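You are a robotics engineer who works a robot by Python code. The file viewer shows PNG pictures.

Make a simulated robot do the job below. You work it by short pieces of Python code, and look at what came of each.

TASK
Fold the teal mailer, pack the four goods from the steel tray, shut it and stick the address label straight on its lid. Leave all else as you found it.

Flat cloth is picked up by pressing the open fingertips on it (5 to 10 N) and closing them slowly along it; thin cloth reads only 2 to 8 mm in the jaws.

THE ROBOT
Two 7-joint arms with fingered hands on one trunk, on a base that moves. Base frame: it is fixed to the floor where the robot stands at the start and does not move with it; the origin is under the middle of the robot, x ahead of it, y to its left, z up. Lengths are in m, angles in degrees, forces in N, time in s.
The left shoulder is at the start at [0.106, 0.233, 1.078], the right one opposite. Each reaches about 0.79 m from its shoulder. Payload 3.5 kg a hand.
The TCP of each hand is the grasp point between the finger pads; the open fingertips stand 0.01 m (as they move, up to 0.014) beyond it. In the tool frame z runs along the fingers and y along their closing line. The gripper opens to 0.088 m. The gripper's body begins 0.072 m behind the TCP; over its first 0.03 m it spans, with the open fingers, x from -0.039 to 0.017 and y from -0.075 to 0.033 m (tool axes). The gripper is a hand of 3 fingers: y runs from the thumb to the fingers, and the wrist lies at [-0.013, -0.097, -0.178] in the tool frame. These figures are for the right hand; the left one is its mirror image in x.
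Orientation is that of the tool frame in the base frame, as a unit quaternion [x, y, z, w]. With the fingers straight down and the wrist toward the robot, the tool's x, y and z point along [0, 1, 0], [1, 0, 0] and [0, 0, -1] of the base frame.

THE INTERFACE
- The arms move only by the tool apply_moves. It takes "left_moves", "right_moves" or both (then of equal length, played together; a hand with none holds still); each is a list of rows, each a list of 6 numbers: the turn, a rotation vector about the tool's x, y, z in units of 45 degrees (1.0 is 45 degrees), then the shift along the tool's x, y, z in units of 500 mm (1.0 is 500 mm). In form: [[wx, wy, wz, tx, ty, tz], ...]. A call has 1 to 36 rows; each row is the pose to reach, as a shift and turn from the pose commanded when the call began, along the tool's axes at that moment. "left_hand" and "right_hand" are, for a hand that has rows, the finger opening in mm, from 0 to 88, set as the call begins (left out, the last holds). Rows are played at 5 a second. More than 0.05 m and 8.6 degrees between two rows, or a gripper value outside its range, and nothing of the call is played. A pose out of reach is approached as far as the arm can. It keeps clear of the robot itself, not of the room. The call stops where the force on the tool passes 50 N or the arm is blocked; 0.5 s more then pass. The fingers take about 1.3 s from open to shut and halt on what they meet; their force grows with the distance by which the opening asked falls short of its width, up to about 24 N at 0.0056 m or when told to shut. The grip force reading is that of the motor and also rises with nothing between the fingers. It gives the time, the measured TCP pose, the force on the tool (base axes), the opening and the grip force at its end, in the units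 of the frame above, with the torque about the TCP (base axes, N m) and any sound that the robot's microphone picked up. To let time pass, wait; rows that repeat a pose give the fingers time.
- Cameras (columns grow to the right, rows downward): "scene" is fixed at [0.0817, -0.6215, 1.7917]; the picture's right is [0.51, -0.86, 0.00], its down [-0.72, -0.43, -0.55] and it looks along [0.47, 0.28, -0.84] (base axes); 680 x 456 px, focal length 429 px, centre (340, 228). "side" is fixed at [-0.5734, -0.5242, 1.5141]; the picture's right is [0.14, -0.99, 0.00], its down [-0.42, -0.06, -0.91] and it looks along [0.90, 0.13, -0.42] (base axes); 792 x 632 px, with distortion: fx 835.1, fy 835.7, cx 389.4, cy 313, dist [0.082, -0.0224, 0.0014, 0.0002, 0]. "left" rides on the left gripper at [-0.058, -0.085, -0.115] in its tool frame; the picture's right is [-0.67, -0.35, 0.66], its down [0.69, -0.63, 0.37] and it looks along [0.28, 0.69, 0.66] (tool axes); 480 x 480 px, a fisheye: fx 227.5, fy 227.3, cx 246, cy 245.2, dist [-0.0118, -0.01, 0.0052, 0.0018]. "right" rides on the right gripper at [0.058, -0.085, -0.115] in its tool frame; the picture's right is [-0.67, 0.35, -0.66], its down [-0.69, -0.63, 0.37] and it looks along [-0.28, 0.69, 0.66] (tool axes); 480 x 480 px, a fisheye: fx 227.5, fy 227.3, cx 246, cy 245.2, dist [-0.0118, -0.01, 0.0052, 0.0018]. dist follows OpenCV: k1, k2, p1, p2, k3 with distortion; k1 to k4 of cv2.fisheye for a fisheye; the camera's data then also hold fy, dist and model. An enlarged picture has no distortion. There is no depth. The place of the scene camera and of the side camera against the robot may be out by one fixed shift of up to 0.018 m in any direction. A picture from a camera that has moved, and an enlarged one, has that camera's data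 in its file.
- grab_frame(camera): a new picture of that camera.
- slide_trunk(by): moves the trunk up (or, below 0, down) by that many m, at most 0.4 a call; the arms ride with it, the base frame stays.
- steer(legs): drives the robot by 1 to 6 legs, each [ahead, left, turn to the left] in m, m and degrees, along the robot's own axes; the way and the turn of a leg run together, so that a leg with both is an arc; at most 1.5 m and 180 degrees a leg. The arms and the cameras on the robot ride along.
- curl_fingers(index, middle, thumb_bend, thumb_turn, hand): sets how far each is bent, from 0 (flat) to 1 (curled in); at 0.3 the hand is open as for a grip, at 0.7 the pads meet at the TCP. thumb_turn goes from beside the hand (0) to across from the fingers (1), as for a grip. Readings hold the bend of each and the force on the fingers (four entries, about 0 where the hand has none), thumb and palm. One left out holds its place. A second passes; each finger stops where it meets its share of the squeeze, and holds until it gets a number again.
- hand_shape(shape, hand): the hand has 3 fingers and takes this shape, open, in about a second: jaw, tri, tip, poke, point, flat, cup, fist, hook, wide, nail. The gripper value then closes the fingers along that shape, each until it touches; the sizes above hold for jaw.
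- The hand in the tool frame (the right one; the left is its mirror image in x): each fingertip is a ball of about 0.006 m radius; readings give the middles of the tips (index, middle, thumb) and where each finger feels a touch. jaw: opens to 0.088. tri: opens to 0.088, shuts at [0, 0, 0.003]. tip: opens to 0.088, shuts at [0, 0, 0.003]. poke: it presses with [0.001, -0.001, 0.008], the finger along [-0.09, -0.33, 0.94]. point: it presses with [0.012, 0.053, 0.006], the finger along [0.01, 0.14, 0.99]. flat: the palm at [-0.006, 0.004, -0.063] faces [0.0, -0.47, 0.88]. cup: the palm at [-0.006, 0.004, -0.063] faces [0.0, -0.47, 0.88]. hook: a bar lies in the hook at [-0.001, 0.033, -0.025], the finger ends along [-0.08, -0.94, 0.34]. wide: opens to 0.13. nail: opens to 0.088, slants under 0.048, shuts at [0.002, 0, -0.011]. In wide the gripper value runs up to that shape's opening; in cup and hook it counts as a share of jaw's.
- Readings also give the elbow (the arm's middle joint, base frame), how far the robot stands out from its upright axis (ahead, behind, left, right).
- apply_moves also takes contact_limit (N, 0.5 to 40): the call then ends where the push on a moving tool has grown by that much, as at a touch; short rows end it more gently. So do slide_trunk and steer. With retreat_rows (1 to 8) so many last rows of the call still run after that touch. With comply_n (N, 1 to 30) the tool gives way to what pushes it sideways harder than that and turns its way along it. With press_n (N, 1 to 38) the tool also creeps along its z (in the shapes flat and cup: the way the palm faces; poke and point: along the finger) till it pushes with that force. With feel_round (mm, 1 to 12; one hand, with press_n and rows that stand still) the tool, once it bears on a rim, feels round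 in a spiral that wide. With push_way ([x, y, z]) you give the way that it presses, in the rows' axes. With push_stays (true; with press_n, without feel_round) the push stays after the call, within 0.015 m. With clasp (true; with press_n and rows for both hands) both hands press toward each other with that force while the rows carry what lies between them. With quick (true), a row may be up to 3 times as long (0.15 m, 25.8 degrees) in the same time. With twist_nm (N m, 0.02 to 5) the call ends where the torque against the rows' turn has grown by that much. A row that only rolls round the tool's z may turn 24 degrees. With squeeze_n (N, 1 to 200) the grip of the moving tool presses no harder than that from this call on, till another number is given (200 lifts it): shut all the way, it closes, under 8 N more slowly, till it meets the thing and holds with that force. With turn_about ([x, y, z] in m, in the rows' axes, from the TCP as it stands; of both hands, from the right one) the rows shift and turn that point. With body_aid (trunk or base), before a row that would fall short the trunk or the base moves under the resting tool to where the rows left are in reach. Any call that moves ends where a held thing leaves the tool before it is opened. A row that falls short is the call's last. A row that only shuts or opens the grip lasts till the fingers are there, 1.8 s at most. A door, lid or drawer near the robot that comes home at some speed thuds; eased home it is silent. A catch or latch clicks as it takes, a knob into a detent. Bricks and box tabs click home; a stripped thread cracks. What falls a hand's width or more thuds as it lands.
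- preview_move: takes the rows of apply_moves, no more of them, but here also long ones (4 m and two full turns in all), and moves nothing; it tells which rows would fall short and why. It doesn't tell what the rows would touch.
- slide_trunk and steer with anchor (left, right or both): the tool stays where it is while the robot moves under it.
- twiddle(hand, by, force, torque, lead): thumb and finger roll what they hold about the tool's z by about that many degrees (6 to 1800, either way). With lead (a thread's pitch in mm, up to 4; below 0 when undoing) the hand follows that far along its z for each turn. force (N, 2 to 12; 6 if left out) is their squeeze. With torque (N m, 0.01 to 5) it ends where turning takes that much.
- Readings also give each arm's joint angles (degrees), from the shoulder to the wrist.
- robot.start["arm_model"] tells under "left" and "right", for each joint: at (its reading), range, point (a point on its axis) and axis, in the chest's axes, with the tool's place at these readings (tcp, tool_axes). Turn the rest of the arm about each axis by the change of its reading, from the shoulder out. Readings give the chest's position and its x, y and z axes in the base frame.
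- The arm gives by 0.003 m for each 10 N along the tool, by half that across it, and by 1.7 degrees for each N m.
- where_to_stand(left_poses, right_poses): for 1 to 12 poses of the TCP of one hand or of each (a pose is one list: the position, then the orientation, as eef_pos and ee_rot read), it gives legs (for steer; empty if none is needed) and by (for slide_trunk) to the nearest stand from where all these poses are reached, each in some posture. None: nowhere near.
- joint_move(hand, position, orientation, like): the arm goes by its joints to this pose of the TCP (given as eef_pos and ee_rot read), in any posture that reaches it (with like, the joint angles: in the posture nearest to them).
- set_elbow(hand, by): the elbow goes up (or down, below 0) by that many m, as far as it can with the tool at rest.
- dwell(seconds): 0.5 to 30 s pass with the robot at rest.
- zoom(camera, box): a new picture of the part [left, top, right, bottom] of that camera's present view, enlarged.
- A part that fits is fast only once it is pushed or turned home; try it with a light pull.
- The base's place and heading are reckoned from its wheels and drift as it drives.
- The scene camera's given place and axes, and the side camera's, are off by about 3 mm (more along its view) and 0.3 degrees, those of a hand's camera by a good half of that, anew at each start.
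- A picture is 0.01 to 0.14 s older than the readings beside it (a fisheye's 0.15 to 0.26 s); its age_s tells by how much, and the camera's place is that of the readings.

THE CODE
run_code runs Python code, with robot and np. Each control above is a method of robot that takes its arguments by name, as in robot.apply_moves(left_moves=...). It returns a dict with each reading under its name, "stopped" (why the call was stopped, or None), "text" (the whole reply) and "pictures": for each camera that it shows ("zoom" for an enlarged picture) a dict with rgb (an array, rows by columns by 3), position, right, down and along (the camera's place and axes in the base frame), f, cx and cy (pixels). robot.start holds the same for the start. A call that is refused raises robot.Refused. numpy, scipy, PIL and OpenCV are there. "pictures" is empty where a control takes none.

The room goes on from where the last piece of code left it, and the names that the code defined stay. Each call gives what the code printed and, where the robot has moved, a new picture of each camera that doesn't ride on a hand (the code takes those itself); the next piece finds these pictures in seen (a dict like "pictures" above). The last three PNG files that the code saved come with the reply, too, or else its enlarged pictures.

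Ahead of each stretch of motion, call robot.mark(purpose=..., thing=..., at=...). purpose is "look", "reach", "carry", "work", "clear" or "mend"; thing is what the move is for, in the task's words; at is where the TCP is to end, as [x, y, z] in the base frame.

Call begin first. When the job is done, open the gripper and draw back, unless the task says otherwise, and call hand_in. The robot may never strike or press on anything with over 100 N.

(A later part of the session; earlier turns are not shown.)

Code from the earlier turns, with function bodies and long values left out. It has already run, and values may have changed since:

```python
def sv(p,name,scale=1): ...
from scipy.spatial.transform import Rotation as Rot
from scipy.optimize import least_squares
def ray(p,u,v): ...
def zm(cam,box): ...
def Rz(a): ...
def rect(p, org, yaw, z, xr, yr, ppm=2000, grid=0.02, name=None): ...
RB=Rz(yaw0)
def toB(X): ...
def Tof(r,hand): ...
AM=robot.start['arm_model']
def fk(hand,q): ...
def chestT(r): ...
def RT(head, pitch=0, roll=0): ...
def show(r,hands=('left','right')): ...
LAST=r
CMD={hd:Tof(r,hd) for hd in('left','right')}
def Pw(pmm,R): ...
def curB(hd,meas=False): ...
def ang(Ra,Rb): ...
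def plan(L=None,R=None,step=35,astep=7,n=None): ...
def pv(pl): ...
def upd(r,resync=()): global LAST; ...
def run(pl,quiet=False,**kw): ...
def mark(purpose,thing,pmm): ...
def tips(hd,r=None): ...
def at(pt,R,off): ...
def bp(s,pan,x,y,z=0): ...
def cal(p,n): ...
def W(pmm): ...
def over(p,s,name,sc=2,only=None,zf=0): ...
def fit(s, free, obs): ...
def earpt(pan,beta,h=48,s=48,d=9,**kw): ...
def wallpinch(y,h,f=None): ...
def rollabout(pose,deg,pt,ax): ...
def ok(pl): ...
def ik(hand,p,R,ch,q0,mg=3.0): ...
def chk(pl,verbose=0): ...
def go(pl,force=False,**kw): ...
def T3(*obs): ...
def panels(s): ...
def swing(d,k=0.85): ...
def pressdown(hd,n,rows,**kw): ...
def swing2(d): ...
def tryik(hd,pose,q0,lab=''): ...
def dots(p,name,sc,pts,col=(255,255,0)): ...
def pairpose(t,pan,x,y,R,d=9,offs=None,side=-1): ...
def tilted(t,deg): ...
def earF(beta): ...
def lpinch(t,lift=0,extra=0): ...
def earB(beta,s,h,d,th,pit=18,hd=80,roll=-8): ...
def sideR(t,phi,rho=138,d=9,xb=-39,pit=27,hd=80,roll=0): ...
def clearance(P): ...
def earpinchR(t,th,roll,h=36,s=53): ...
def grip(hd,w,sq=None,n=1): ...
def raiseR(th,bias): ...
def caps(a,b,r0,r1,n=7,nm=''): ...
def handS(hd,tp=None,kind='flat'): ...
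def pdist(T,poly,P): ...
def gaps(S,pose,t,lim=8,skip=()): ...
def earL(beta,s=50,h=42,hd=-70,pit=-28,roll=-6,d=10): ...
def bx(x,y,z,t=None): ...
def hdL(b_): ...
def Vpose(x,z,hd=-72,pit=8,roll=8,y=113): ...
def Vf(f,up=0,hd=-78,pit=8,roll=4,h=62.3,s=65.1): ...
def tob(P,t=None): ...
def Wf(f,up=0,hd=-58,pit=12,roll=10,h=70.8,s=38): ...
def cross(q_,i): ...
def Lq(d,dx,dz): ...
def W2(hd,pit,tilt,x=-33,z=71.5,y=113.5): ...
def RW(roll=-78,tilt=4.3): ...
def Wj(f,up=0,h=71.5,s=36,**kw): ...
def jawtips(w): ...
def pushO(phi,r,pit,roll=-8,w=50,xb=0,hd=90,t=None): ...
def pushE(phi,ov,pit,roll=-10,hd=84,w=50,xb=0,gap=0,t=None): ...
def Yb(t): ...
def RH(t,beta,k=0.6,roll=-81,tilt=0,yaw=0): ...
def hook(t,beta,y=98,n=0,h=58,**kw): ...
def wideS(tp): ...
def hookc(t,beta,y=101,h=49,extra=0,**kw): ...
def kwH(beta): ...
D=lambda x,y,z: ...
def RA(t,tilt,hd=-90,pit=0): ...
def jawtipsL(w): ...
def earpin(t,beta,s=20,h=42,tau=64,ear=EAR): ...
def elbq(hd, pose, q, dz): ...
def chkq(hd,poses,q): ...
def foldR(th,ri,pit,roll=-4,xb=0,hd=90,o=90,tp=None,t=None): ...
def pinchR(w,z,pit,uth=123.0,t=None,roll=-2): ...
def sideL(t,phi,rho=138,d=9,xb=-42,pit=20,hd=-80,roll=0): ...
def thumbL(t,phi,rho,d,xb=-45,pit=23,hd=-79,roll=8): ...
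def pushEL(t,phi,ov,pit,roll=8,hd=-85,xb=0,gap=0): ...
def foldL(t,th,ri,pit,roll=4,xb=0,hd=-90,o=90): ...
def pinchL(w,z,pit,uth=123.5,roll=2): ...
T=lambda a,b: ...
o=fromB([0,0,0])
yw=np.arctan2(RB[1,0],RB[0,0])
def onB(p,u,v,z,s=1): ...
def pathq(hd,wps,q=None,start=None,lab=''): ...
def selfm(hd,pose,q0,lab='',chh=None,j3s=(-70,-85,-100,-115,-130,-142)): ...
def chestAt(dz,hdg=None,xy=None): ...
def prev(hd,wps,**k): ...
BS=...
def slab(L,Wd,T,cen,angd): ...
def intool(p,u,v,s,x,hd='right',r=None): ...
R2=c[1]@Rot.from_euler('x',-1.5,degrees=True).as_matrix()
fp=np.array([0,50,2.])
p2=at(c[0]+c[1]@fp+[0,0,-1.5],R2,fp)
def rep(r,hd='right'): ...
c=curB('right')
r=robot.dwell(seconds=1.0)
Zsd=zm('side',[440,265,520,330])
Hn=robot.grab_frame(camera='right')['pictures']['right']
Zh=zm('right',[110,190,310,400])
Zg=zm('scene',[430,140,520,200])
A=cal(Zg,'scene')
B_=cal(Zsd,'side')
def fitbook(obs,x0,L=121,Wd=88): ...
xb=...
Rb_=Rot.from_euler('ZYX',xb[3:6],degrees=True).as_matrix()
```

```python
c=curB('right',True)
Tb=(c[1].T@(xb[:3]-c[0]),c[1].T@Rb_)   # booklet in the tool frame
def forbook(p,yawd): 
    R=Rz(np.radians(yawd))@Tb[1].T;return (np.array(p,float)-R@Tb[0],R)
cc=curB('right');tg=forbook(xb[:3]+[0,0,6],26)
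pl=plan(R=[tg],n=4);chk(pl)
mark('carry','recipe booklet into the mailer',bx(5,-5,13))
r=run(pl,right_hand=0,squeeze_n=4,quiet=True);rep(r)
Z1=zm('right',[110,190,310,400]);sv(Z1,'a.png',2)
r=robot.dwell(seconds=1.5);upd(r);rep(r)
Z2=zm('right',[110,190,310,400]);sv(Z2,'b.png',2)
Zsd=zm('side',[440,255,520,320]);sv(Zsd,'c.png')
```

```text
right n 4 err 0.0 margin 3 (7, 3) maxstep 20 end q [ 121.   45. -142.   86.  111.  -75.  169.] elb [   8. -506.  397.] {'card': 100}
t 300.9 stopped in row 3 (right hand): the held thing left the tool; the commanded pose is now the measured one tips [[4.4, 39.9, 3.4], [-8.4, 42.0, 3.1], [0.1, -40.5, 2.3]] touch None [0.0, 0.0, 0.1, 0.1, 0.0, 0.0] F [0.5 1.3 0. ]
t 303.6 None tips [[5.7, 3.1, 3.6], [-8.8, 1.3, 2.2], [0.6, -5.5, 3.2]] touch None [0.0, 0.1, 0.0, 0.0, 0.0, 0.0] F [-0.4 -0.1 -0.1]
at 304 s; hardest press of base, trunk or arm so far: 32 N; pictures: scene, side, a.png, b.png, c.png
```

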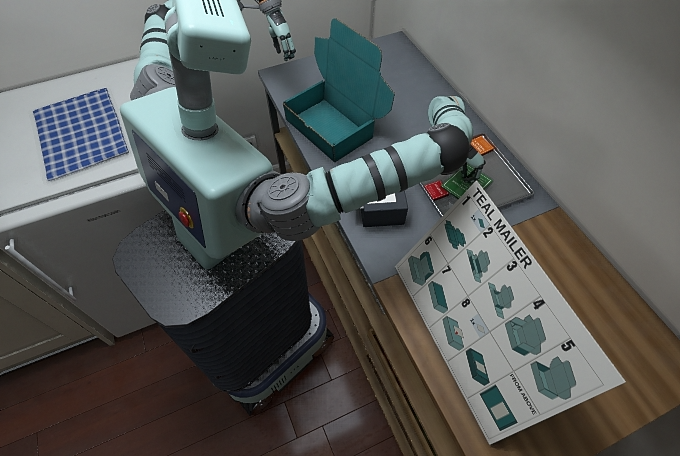

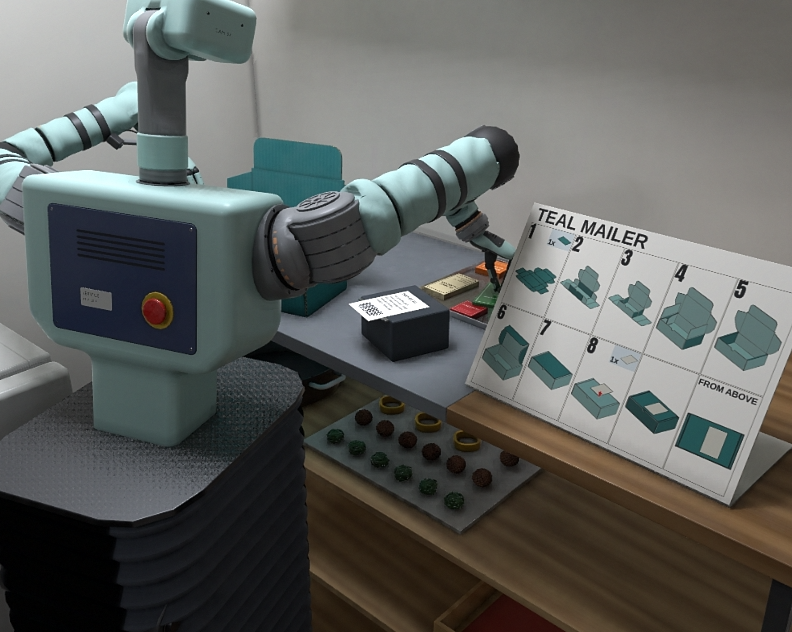

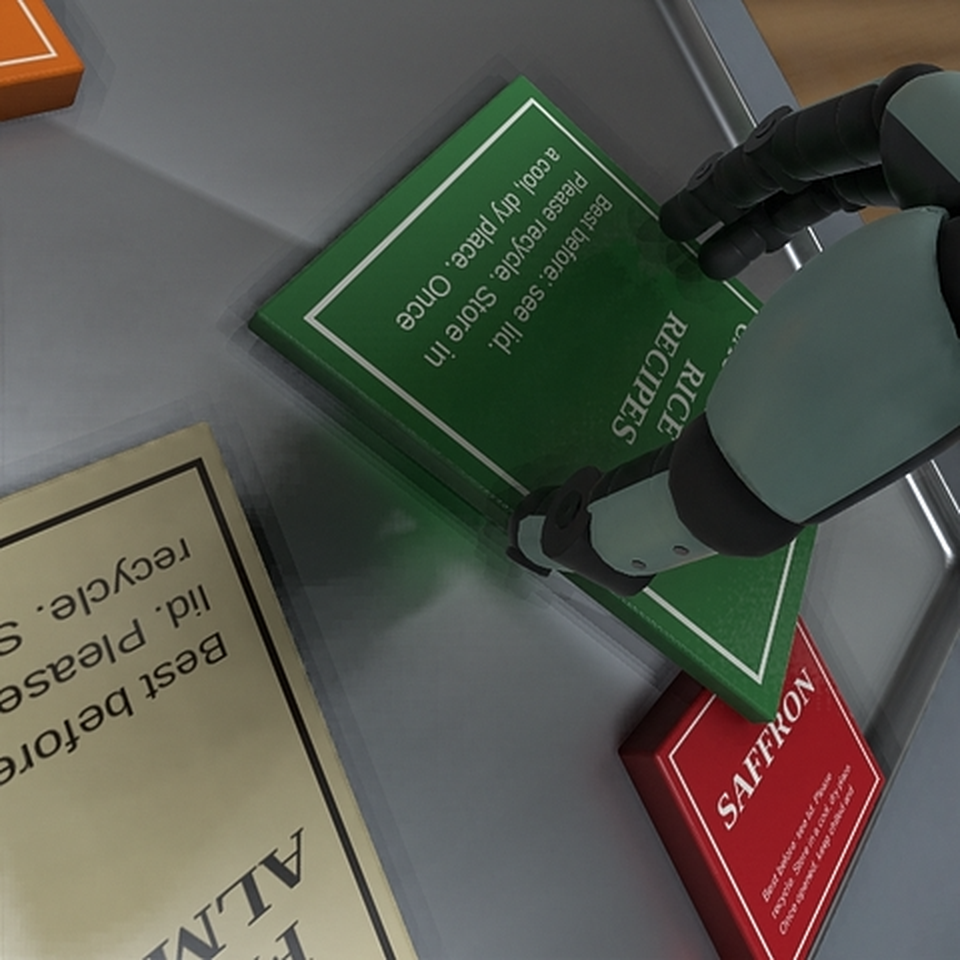

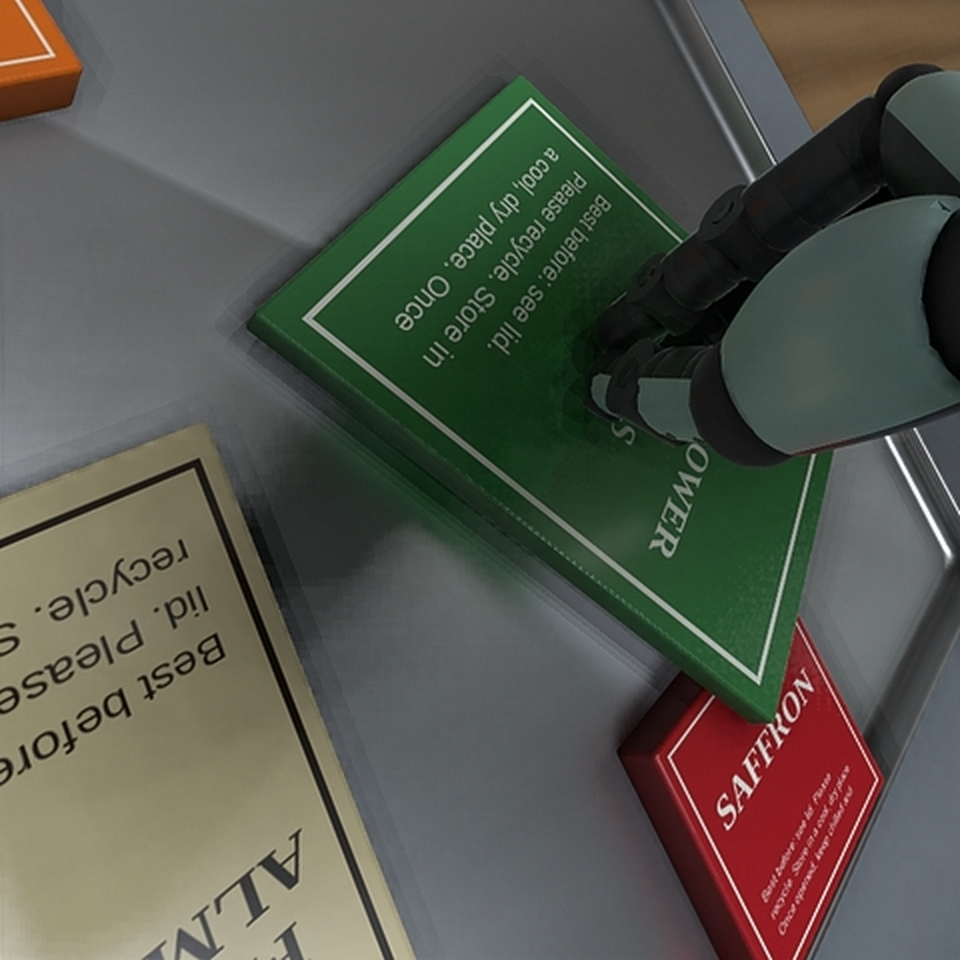

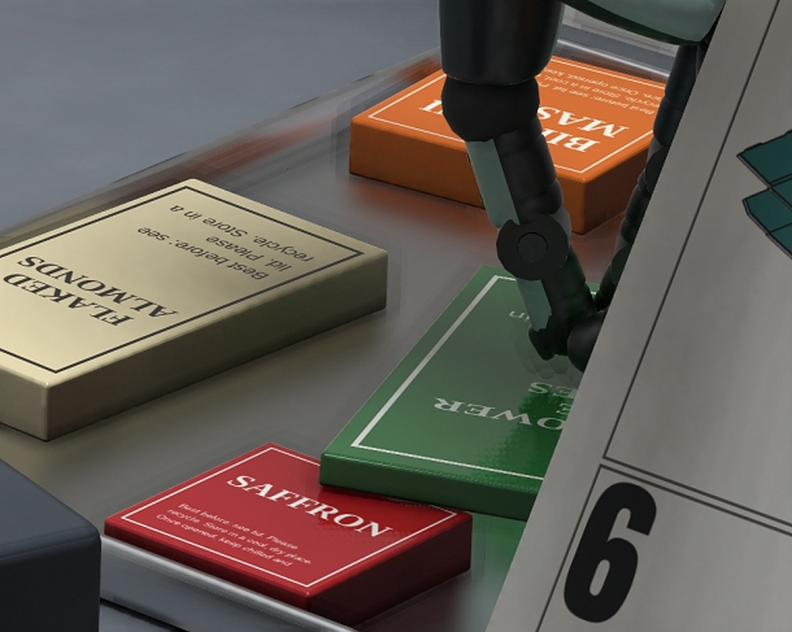

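```python
B_=cal(Zsd,'side')
Hn=robot.grab_frame(camera='right')['pictures']['right']
xb=fitbook([(Z2,2,(1,1),248,319,1),(Z2,2,(1,-1),521,74,1),(Z2,2,(-1,1),773,715,1),(B_,1,(-1,1),321,455,.7),(B_,1,(1,1),482,266,.7)],[241,-441,17,24,5,0])
Rb_=Rot.from_euler('ZYX',xb[3:6],degrees=True).as_matrix()
print('corners',[(xb[:3]+Rb_@[i*60.5,j*44,0]).round(1) for i,j in((1,1),(1,-1),(-1,1),(-1,-1))])
print('saf',T3((B_,1,272,443),(Z2,2,660,760)),T3((B_,1,105,520),(Z2,2,800,955)),[onB(B_,u,v,15) for u,v in [(272,443),(471,513),(308,598),(105,520)]])
rect(Hn,o,yw,o[2]+0.015,(0.12,0.34),(-0.57,-0.34),ppm=4000,grid=0.01,name='b.png')
ch=chestT(LAST)
for hh,pi in [(115,-48),(105,-48),(95,-48)]:
    tryik('right',(np.array([205,-425,25]),RT(hh,pi,0)),[102,50,-112,72,117,-102,-20],'%d %d'%(hh,pi))
tryik('right',(np.array([215,-480,55]),RT(92,-48,0)),[102,50,-112,72,117,-102,-20],'rim')
for pi in (-30,-45,-55): tryik('right',(bx(-20,-15,30),RT(106,pi,0)),[102,30,-100,60,100,-102,-20],'box %d'%pi)
```

```text
[ 240.7 -447.5   19.3   22.6    4.7    1.6] [1.1 0.4 0.5 0.4 1.2]
corners [array([ 279.6, -383.7,   15.7]), array([ 313.2, -465. ,   13.2]), array([ 168.3, -430. ,   25.5]), array([ 201.8, -511.3,   23. ])]
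saf (array([ 177.9, -409.7,   18.2]), [0.0007, 0.0007]) (array([ 129.8, -412.8,   18.6]), [0.0036, 0.0036]) [array([ 184.2, -405.9,   15. ]), array([ 183.7, -454.1,   15. ]), array([ 132.4, -454.6,   15. ]), array([ 134.3, -404.6,   15. ])]
115 -48 err 0 0 [  98.   56. -101.   78.  121.  -88.  -28.] elb [  23. -570.  318.] wr [ 188. -359.  216.] d 493 {'card': 79}
105 -48 err 0 0 [  99.   54. -102.   74.  125.  -89.  -21.] elb [  25. -561.  318.] wr [ 200. -357.  216.] d 505 {'card': 83}
95 -48 err 0 0 [  99.   52. -102.   69.  128.  -91.  -13.] elb [  26. -553.  313.] wr [ 212. -357.  216.] d 516 {'card': 84}
rim err 0 0 [ 100.   60. -102.   71.  130.  -94.  -15.] elb [  17. -591.  330.] wr [ 225. -412.  246.] d 511 {'card': 66}
box -30 err 0 0 [101.  17. -84.  76. 120. -86.  17.] elb [  -6. -377.  283.] wr [-17. -94. 232.] d 499 {}
box -45 err 0 0 [ 105.    6.  -88.   60.  129. -102.   20.] elb [ -42. -325.  285.] wr [-31. -44. 224.] d 537 {}
box -55 err 0 0 [ 108.   -3.  -94.   46.  138. -112.   19.] elb [ -77. -289.  279.] wr [-40. -12. 211.] d 563 {}
at 304 s; hardest press of base, trunk or arm so far: 32 N; pictures: b.png
```

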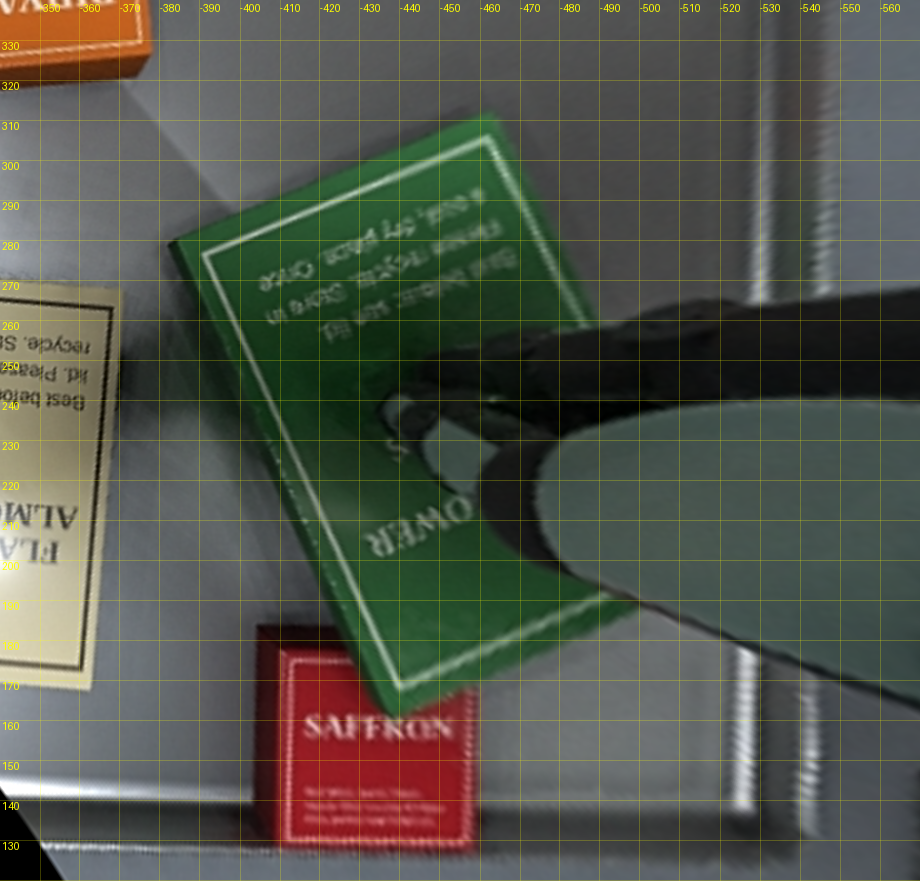

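```python
selfm('right',(np.array([215,-485,58]),RT(92,-48,0)),[100,60,-102,71,130,-94,-15],'rim',j3s=(-100,-110,-120,-130,-140))
selfm('right',(np.array([205,-432,25]),RT(112,-48,0)),[100,60,-102,71,130,-94,-15],'start',j3s=(-100,-110,-120,-130,-140))
c=curB('right',True);print(c[0],LAST['right_joint angles'])
q0=np.array(LAST['right_joint angles']);q1=tryik('right',(np.array([203,-410,70]),RT(112,-48,0)),[112,54,-120,78,135,-80,-30],'target')
def fkB(hd,q):
    a,b,pt=fk(hd,q);return (toB(ch[0]+ch[1]@a)*1000,RB.T@ch[1]@b)
for u in np.linspace(0,1,9):
    p,R=fkB('right',q0+(q1-q0)*u);print(p.round(),R[:,2].round(2),R[:,1].round(2),(p+R@[62,-92,-122]).round())
```

```text
rim
   err 0 [  99.   61. -100.   72.  129.  -96.  -15.] elb [  16. -597.  329.] wr [ 225. -417.  249.] {'card': 62}
   err 0 [ 104.   60. -110.   71.  133.  -90.  -18.] elb [  15. -587.  346.] wr [ 225. -417.  249.] {'card': 76}
   err 0 [ 110.   58. -120.   71.  138.  -84.  -22.] elb [  14. -575.  363.] wr [ 225. -417.  249.] {'card': 90}
   err 0 [ 114.   55. -130.   71.  143.  -78.  -27.] elb [  12. -559.  379.] wr [ 225. -417.  249.] {'card': 104}
   err 0 [ 119.   51. -140.   71.  150.  -73.  -32.] elb [   9. -540.  392.] wr [ 225. -417.  249.] {'card': 120}
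start
   err 0 [  98.   56. -100.   77.  122.  -89.  -26.] elb [  23. -575.  316.] wr [ 192. -365.  216.] {'card': 75}
   err 0 [ 103.   55. -110.   77.  125.  -82.  -29.] elb [  22. -563.  336.] wr [ 192. -365.  216.] {'card': 90}
   err 0 [ 109.   53. -120.   77.  130.  -76.  -33.] elb [  20. -548.  355.] wr [ 192. -365.  216.] {'card': 107}
   err 0 [ 114.   49. -130.   77.  136.  -69.  -38.] elb [  16. -530.  373.] wr [ 192. -365.  216.] {'card': 126}
   err 0 [ 118.   45. -140.   77.  143.  -63.  -44.] elb [  11. -508.  388.] wr [ 192. -365.  216.] {}
[ 241.619  -438.1208   32.5   ] [105.3, 52.8, -113.7, 78.4, 112.6, -101.3, 164.5]
target err 0 0 [ 114.   52. -119.   77.  135.  -82.  -31.] elb [  14. -538.  378.] wr [ 190. -343.  261.] d 497 {}
[ 238. -439.   34.] [ 0.02 -0.02 -1.  ] [ 0.41 -0.91  0.03] [ 254. -327.  154.]
[ 221. -432.   33.] [-0.21 -0.1  -0.97] [ 0.67 -0.74 -0.07] [ 229. -311.  144.]
[ 205. -428.   35.] [-0.37 -0.23 -0.9 ] [ 0.84 -0.5  -0.22] [ 198. -303.  142.]
[ 193. -427.   41.] [-0.45 -0.38 -0.81] [ 0.89 -0.22 -0.39] [ 167. -304.  148.]
[ 186. -426.   48.] [-0.43 -0.55 -0.72] [ 0.83  0.08 -0.56] [ 140. -315.  160.]
[ 184. -426.   55.] [-0.32 -0.68 -0.65] [ 0.65  0.35 -0.68] [ 121. -335.  177.]
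[ 187. -424.   61.] [-0.15 -0.77 -0.63] [ 0.38  0.54 -0.75] [ 114. -359.  193.]
[ 194. -419.   66.] [ 0.06 -0.77 -0.63] [ 0.06  0.64 -0.77] [ 118. -384.  208.]
[ 203. -410.   70.] [ 0.28 -0.69 -0.67] [-0.25  0.62 -0.74] [ 135. -406.  220.]
at 304 s; hardest press of base, trunk or arm so far: 32 N; pictures: none, as the robot has not moved
```

```python
IDX50=np.array([5,30.7,4.0])
tg=at([195,-404,30],RT(110,-30,0),IDX50)
q0=np.array(LAST['right_joint angles']);q1=tryik('right',tg,[112,54,-122,78,135,-70,-30],'target')
c=curB('right');n=16;ps=[]
for k in range(1,n+1):
    u=k/n;u=0.5*u+0.5*(3*u*u-2*u**3)
    p,R=fkB('right',q0+(q1-q0)*u)
    v=k/n;p=c[0]+(tg[0]-c[0])*v+np.array([0,8,34])*np.sin(np.pi*v)**0.6
    ps.append((p,R))
ps[-1]=tg;ps.append(tg)
pl={'right':ps}
print(max(ang(a[1],b[1]) for a,b in zip([c]+ps,ps)))
Sx=handS('right',jawtips(50),'jaw')
print([int(min((p+R@s[0])[2]-s[1] for s in Sx)) for p,R in ps])
g_=chk(pl,2);print(g_,ok(pl))
```

```text
target err 0 0 [ 107.   60. -114.   74.  145.  -74.  -47.] elb [  13. -587.  357.] wr [ 218. -416.  251.] d 504 {'card': 83}
14.322107125718855
[33, 38, 42, 44, 44, 44, 44, 43, 43, 43, 43, 42, 40, 38, 34, 23, 23]
   0 [ 240. -435.   44.] [ 105.   53. -112.   76.  115. -103.  155.] [  22. -550.  342.]
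   2 [ 236. -430.   57.] [ 104.   53. -106.   71.  118. -105.  132.] [  23. -553.  338.]
   4 [ 231. -427.   66.] [ 101.   53. -100.   65.  122. -107.  104.] [  24. -552.  327.]
   6 [ 227. -425.   72.] [  98.   52.  -92.   59.  124. -109.   74.] [  26. -550.  313.]
   8 [ 223. -423.   74.] [  94.   51.  -84.   57.  126. -110.   44.] [  27. -553.  300.]
   10 [ 219. -422.   73.] [  91.   53.  -77.   60.  127. -110.   19.] [  26. -566.  290.]
   12 [ 214. -422.   69.] [  86.   56.  -70.   66.  127. -108.   -3.] [  22. -587.  279.]
   14 [ 210. -423.   60.] [  81.   59.  -64.   72.  126. -106.  -21.] [  16. -608.  265.]
   16 [ 208. -425.   49.] [  78.   60.  -62.   74.  125. -104.  -28.] [  13. -617.  257.]
right n 17 err 0.0 margin 17 (7, 0) maxstep 15 end q [  78.   60.  -62.   74.  125. -104.  -28.] elb [  13. -617.  257.] {'card': 33}
False True
at 304 s; hardest press of base, trunk or arm so far: 32 N; pictures: scene, side
```

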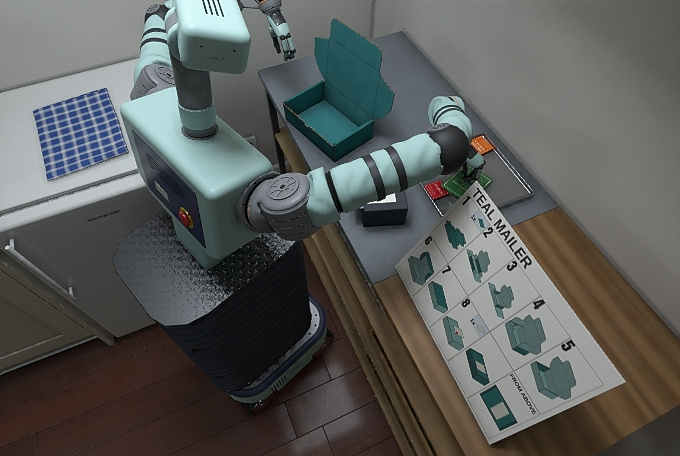

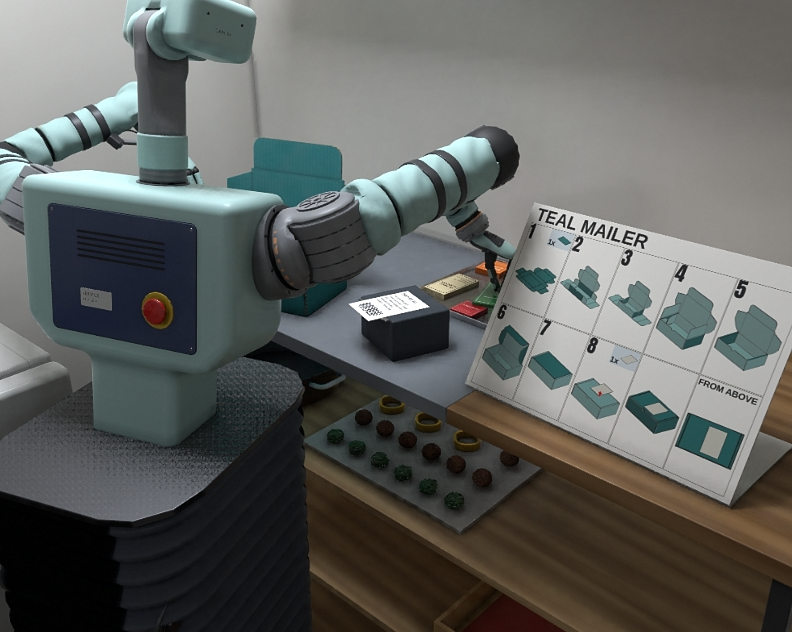

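```python
def postureq(hd,pose,q0,j3):
    cp_,cR_=chestT(LAST);p,R=Pw(*pose);pc=cR_.T@(p-cp_);Rc=cR_.T@R;rg=np.array(AM[hd]['range'])
    def f(q):
        a,b,pt=fk(hd,q);return np.concatenate([(a-pc)*1000,Rot.from_matrix(b@Rc.T).as_rotvec()*200,[(q[2]-j3)*.5]])
    return least_squares(f,np.clip(q0,rg[:,0]+3.1,rg[:,1]-3.1),bounds=(rg[:,0]+3,rg[:,1]-3)).x
def simjoint(hd,q0,q1,S,n=11):
    global ch
    ch=chestT(LAST);out=[]
    for u in np.linspace(0,1,n):
        q=np.array(q0)+(np.array(q1)-q0)*u;p,R=fkB(hd,q);pt=ch[0]+fk(hd,q)[2]@ch[1].T;Bp=np.array([toB(x) for x in pt])*1000
        cl=clearance(np.concatenate([np.linspace(Bp[1],Bp[3],12),np.linspace(Bp[3],Bp[5],16)]))
        print('  ',p.round(),'low',int(min((p+R@s[0])[2]-s[1] for s in S)),{k:int(v) for k,v in cl.items() if v<120},gaps(S,(p,R),BS,20))
def jmove(hd,pose,like):
    p,R=Pw(*pose)
    r=robot.joint_move(hand=hd,position=[float(v) for v in p],orientation=[float(v) for v in Rot.from_matrix(R).as_quat()],like=[float(v) for v in like]);upd(r)
    CMD[hd]=(p,R) if np.linalg.norm(p-Tof(r,hd)[0])<0.004 and not r['stopped'] else Tof(r,hd)
    show(r,(hd,));return r
c=curB('right');mark('mend','recipe booklet, to scoop it up by its edge',tg[0]+[0,0,-20])
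r=run({'right':[(c[0]+[-3,4,18],c[1]),(c[0]+[-6,10,36],c[1])]},right_hand=50,squeeze_n=200)
tg=at([195,-402,42],RT(110,-32,0),IDX50)
q1=postureq('right',tg,q1,-128);print(q1.round())
simjoint('right',np.array(LAST['right_joint angles']),q1,Sx)
```

```text
t 304.5 stopped: None
  right B mm [ 235.2 -429.2   67.3] F [ 0.4 -0.2 -0.7] w 45.2 g 0.1 elb [  15. -551.  361.] q [ 110.   54. -114.   80.  117. -106.  166.]
   right joints allow a turn about the tool's z of: [30.0, -200.0] | hardest press of base, trunk or arm so far: 32 N | stops so far: 1
[ 116.   56. -128.   74.  153.  -69.  -52.]
   [ 232. -430.   69.] low 58 {'card': 118} {}
   [ 214. -428.   61.] low 47 {'card': 118} {}
   [ 198. -427.   57.] low 38 {'card': 118} {}
   [ 185. -428.   56.] low 32 {'card': 117} {}
   [ 176. -429.   57.] low 29 {'card': 117} {}
   [ 171. -431.   59.] low 28 {'card': 116} {}
   [ 171. -433.   60.] low 29 {'card': 116} {}
   [ 175. -433.   61.] low 30 {'card': 115} {}
   [ 183. -432.   61.] low 31 {'card': 115} {}
   [ 194. -429.   61.] low 32 {'card': 114} {}
   [ 208. -423.   62.] low 35 {'card': 113} {}
at 304 s; hardest press of base, trunk or arm so far: 32 N; pictures: scene, side
```

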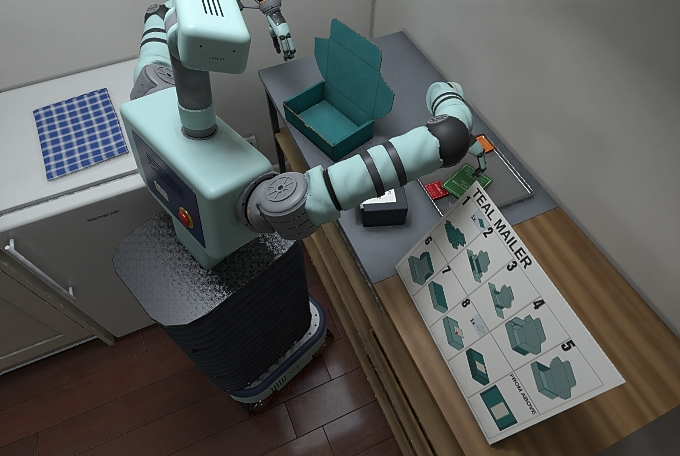

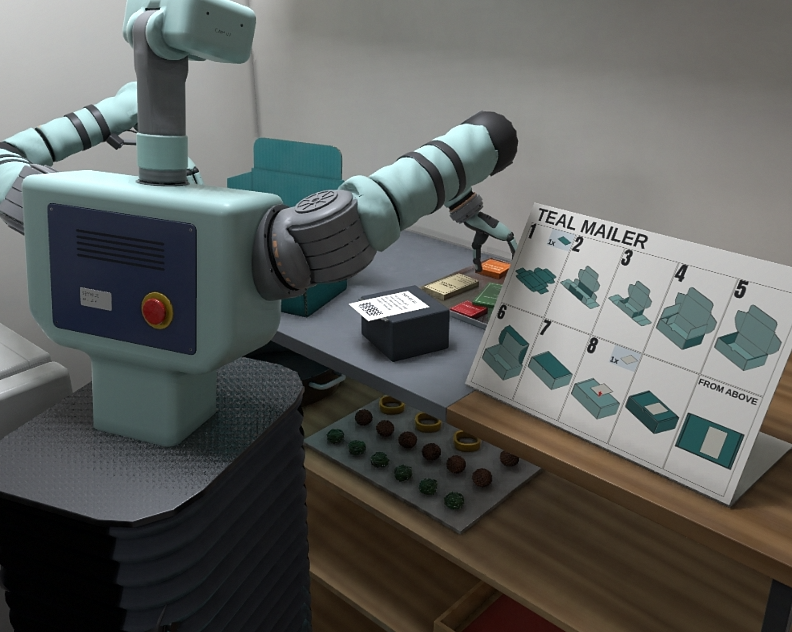

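```python
tg=at([195,-400,58],RT(110,-32,0),IDX50)
q1=postureq('right',tg,q1,-128)
r=jmove('right',tg,q1)
print(r['right_fingertips'],tips('right'))
Hn=robot.grab_frame(camera='right')['pictures']['right'];sv(Hn,'a.png',2)
rect(Hn,o,yw,o[2]+0.015,(0.12,0.34),(-0.57,-0.34),ppm=4000,grid=0.01,name='b.png')
```

```text
t 307.9 stopped: None
  right B mm [ 207.7 -421.2   78.5] F [-0.1 -1.4 -0.1] w 48.6 g 0.1 elb [   7. -578.  387.] q [ 115.   59. -121.   76.  149.  -74.  -47.]
   hardest press of base, trunk or arm so far: 32 N | stops so far: 1
[[0.0047, 0.0317, 0.0031], [-0.0084, 0.0308, 0.002], [-0.0003, -0.031, 0.002]] [[ 194.4969 -399.0148   59.2036]
 [ 206.872  -394.6967   60.5611]
 [ 217.4019 -446.7989   93.1084]]
at 308 s; hardest press of base, trunk or arm so far: 32 N; pictures: scene, side, a.png, b.png
```

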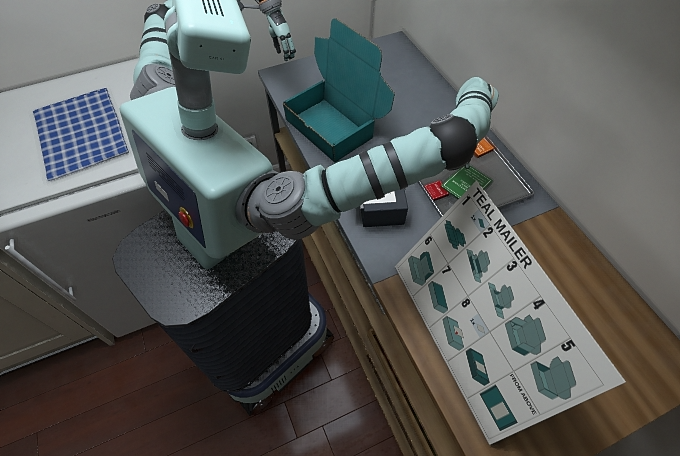

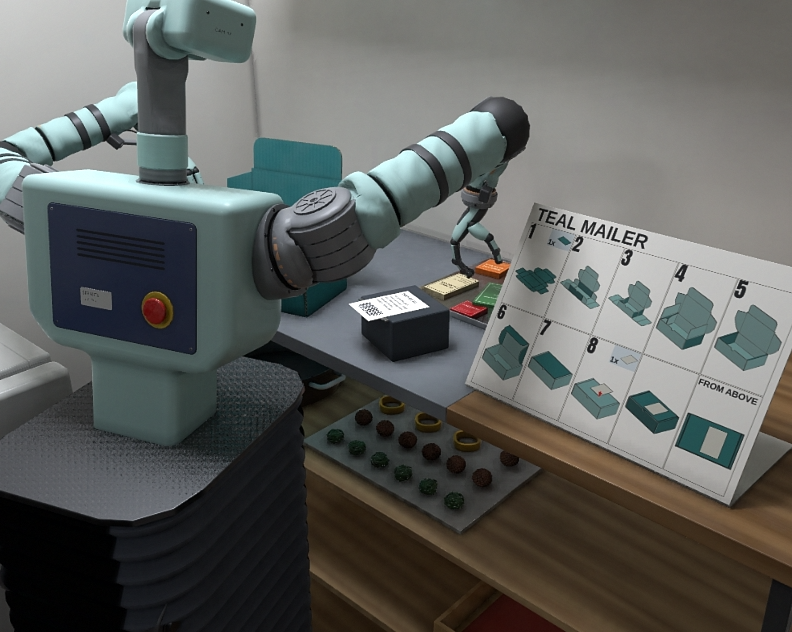

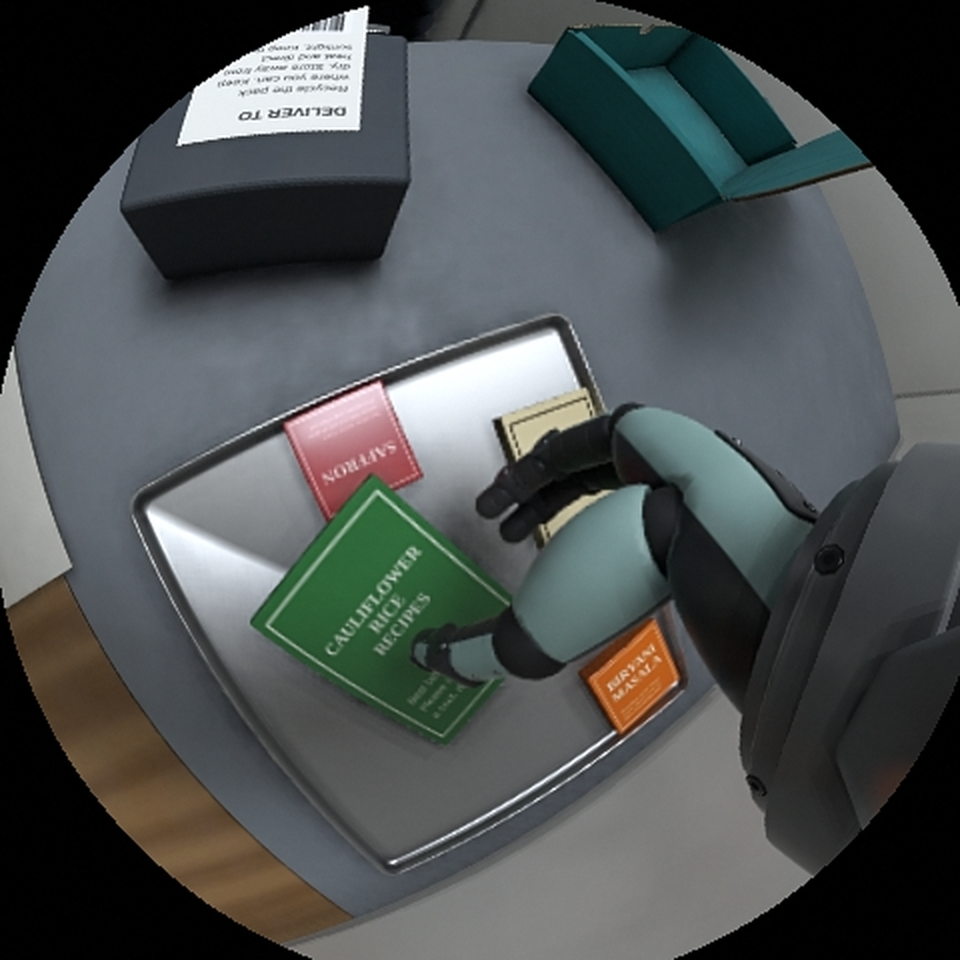

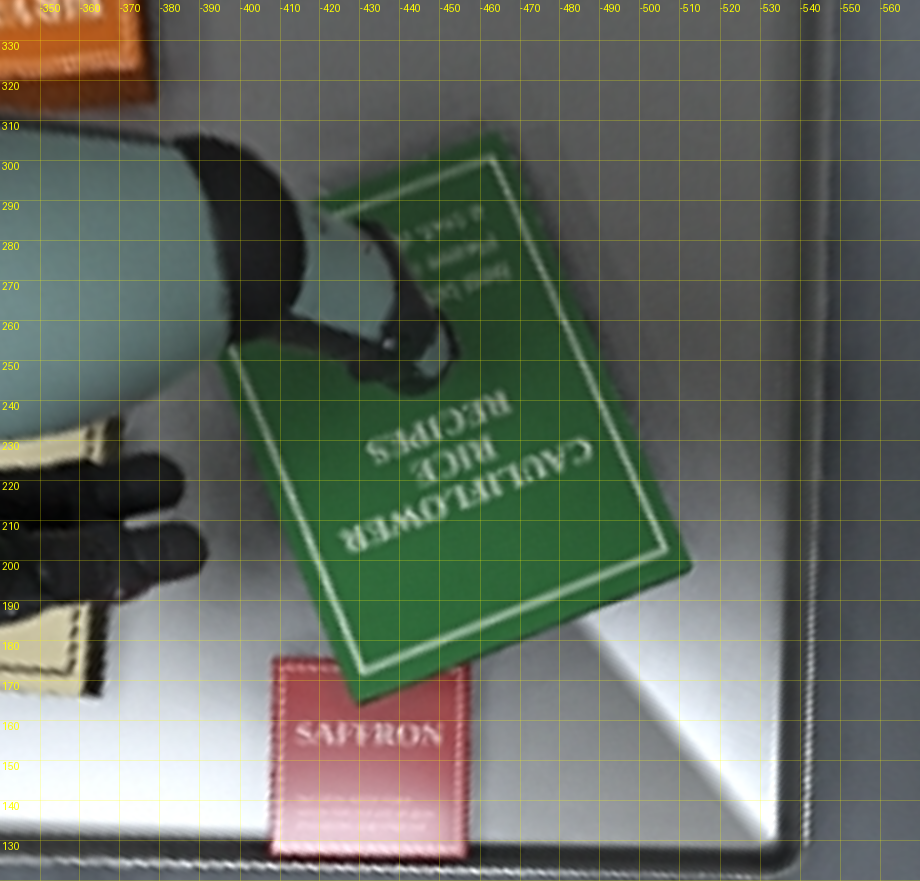

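```python
IX=np.array([4.7,31.5,3.0]);R0_=RT(111,-32,0)
mark('mend','recipe booklet, fingers under its edge',at([187.5,-416,10],R0_,IX)[0])
pl={'right':[at(p,R0_,IX) for p in ([192,-403,42],[189,-407,27],[187.5,-408,17])]}
chk(pl);r=run(pl,quiet=True)
r=run({'right':[at([187.5,-408,z],R0_,IX) for z in (14,12,10,8.5,7)]},contact_limit=1.5);rep(r);print(tips('right'))
Zsd=zm('side',[435,255,520,325]);sv(Zsd,'c.png')
Zh=zm('right',[170,200,300,330]);sv(Zh,'a.png',2)
```

```text
right n 3 err 0.0 margin 16 (5, 0) maxstep 2 end q [ 110.   59. -122.   77.  145.  -68.  -49.] elb [  12. -579.  368.] {'card': 91}
t 310.2 stopped: stopped in row 5 (right hand): the force on the tool changed by as much as was asked; the commanded pose now lies on the row's line, as far along as the tool got
  right B mm [ 201.4 -428.6   28.6] F [-0.   1.1  2. ] w 48.4 g 0.1 elb [  13. -594.  354.] q [ 107.   61. -116.   78.  141.  -71.  -46.]
   right joints allow a turn about the tool's z of: [40.0, -70.0] | hardest press of base, trunk or arm so far: 32 N | stops so far: 1 | stopped in row 5 (right hand): the force on the tool changed by as much as was asked; the commanded pose now lies on the row's line, as far along as the tool got
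t 310.2 stopped in row 5 (right hand): the force on the tool changed by as much as was asked; the commanded pose now lies on the row's line, as far along as the tool got tips [[4.7, 31.7, 3.1], [-8.4, 30.8, 2.0], [-0.3, -31.0, 2.0]] touch [[7.7, 33.7, 10.0], None, None] [1.4, 0.1, 0.0, 0.1, 0.0, 0.0] F [-0.   1.1  2. ]
[[ 187.8982 -406.6091    9.3152]
 [ 200.2041 -402.105    10.6969]
 [ 211.479  -454.087    43.1869]]
at 310 s; hardest press of base, trunk or arm so far: 32 N; pictures: scene, side, c.png, a.png
```

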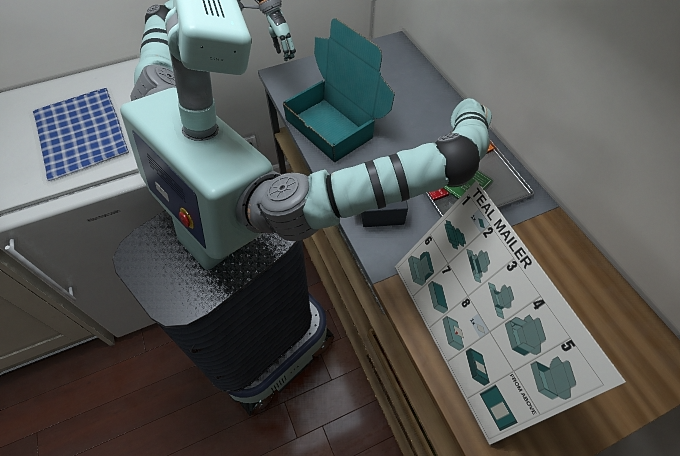

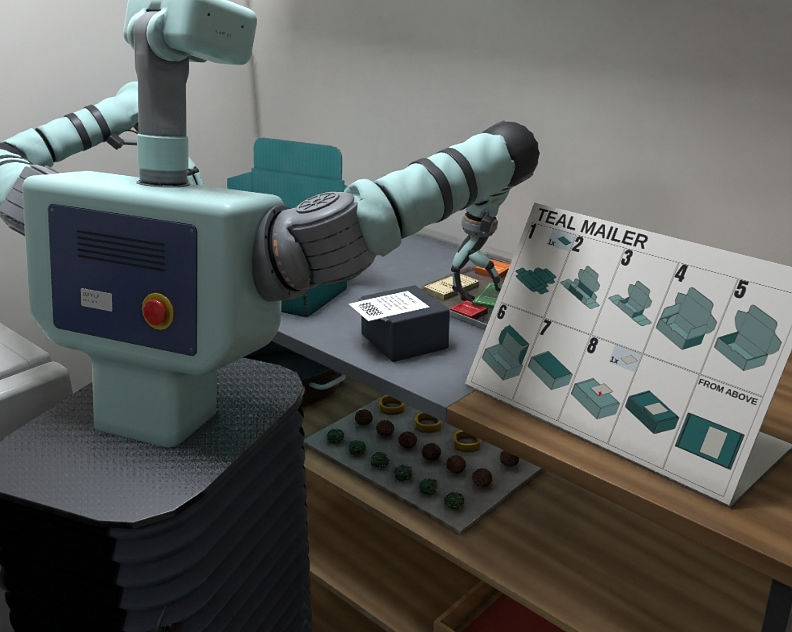

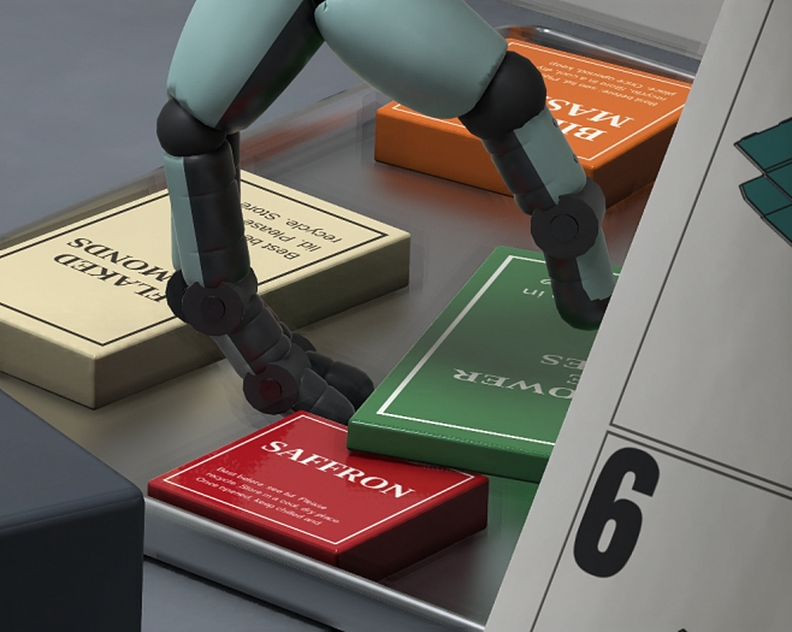

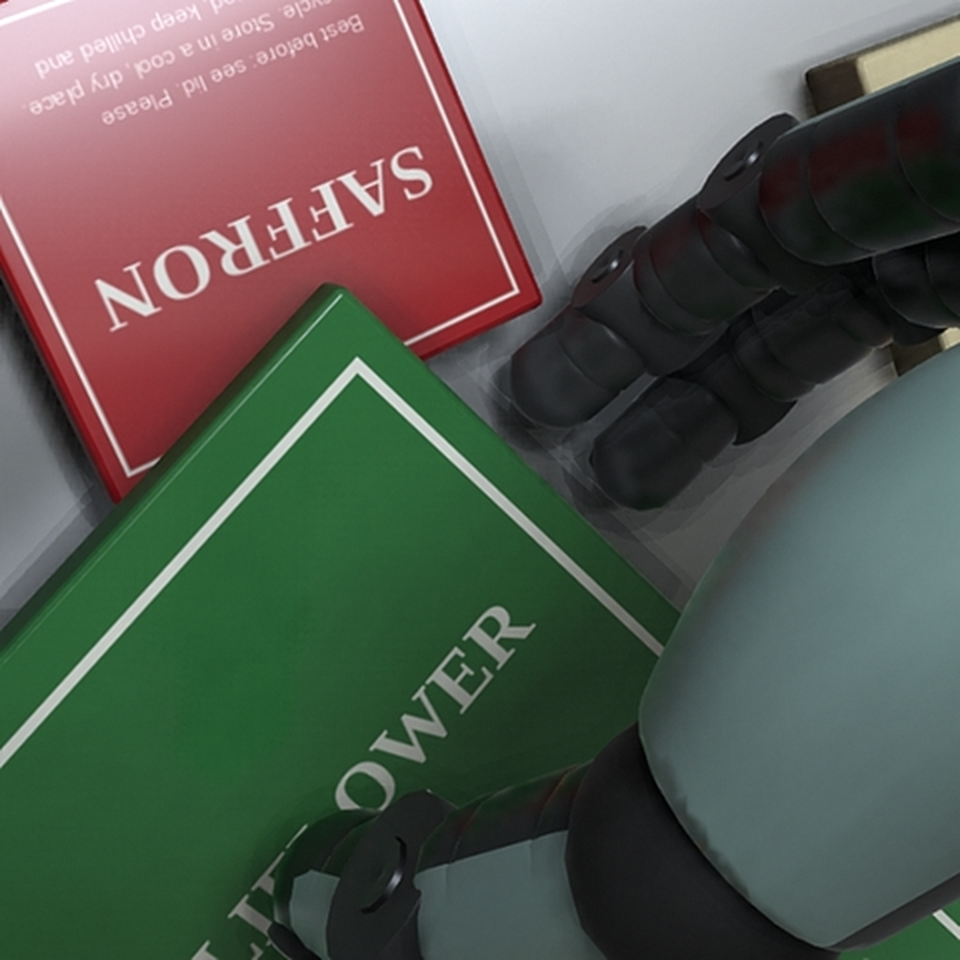

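```python
c=curB('right');P0=c[0]+c[1]@IX;nn=np.array([np.cos(np.radians(111)),np.sin(np.radians(111)),0])
print(P0)
seq=[(4,0.5,-32),(8,0.5,-32),(10.5,0.5,-32),(11.5,2.5,-37),(12.5,5.5,-42),(13.5,9,-47),(15,13,-51),(16.5,17,-54)]
pl={'right':[at(P0-nn*a+[0,0,z],RT(111,pi,0),IX) for a,z,pi in seq]}
chk(pl)
mark('mend','recipe booklet, scooping its edge',pl['right'][-1][0])
r=run(pl);rep(r);print(tips('right'))
Zsd=zm('side',[435,255,520,325]);sv(Zsd,'c.png')
Zh=zm('right',[150,180,320,350]);sv(Zh,'a.png',2)
```

```text
[ 187.9406 -406.7188    9.5054]
right n 8 err 0.0 margin 21 (3, 7) maxstep 5 end q [ 115.   50. -126.   79.  132.  -79.  -29.] elb [  15. -532.  380.] {'card': 73}
t 312.3 stopped: None
  right B mm [ 204.1 -436.2   54.7] F [ 0.2  0.4 -0.2] w 48.5 g 0.0 elb [  14. -542.  378.] q [ 114.   52. -122.   80.  129.  -81.  -26.]
   right joints allow a turn about the tool's z of: [140.0, -60.0] | hardest press of base, trunk or arm so far: 32 N | stops so far: 1
t 312.3 None tips [[4.7, 31.7, 3.1], [-8.4, 30.8, 2.0], [-0.3, -31.0, 2.0]] touch None [0.0, 0.1, 0.0, 0.1, 0.0, 0.0] F [ 0.2  0.4 -0.2]
[[ 194.1141 -422.89     27.1339]
 [ 206.2222 -417.8886   28.5511]
 [ 211.3209 -454.5398   78.7063]]
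at 312 s; hardest press of base, trunk or arm so far: 32 N; pictures: scene, side, c.png, a.png
```

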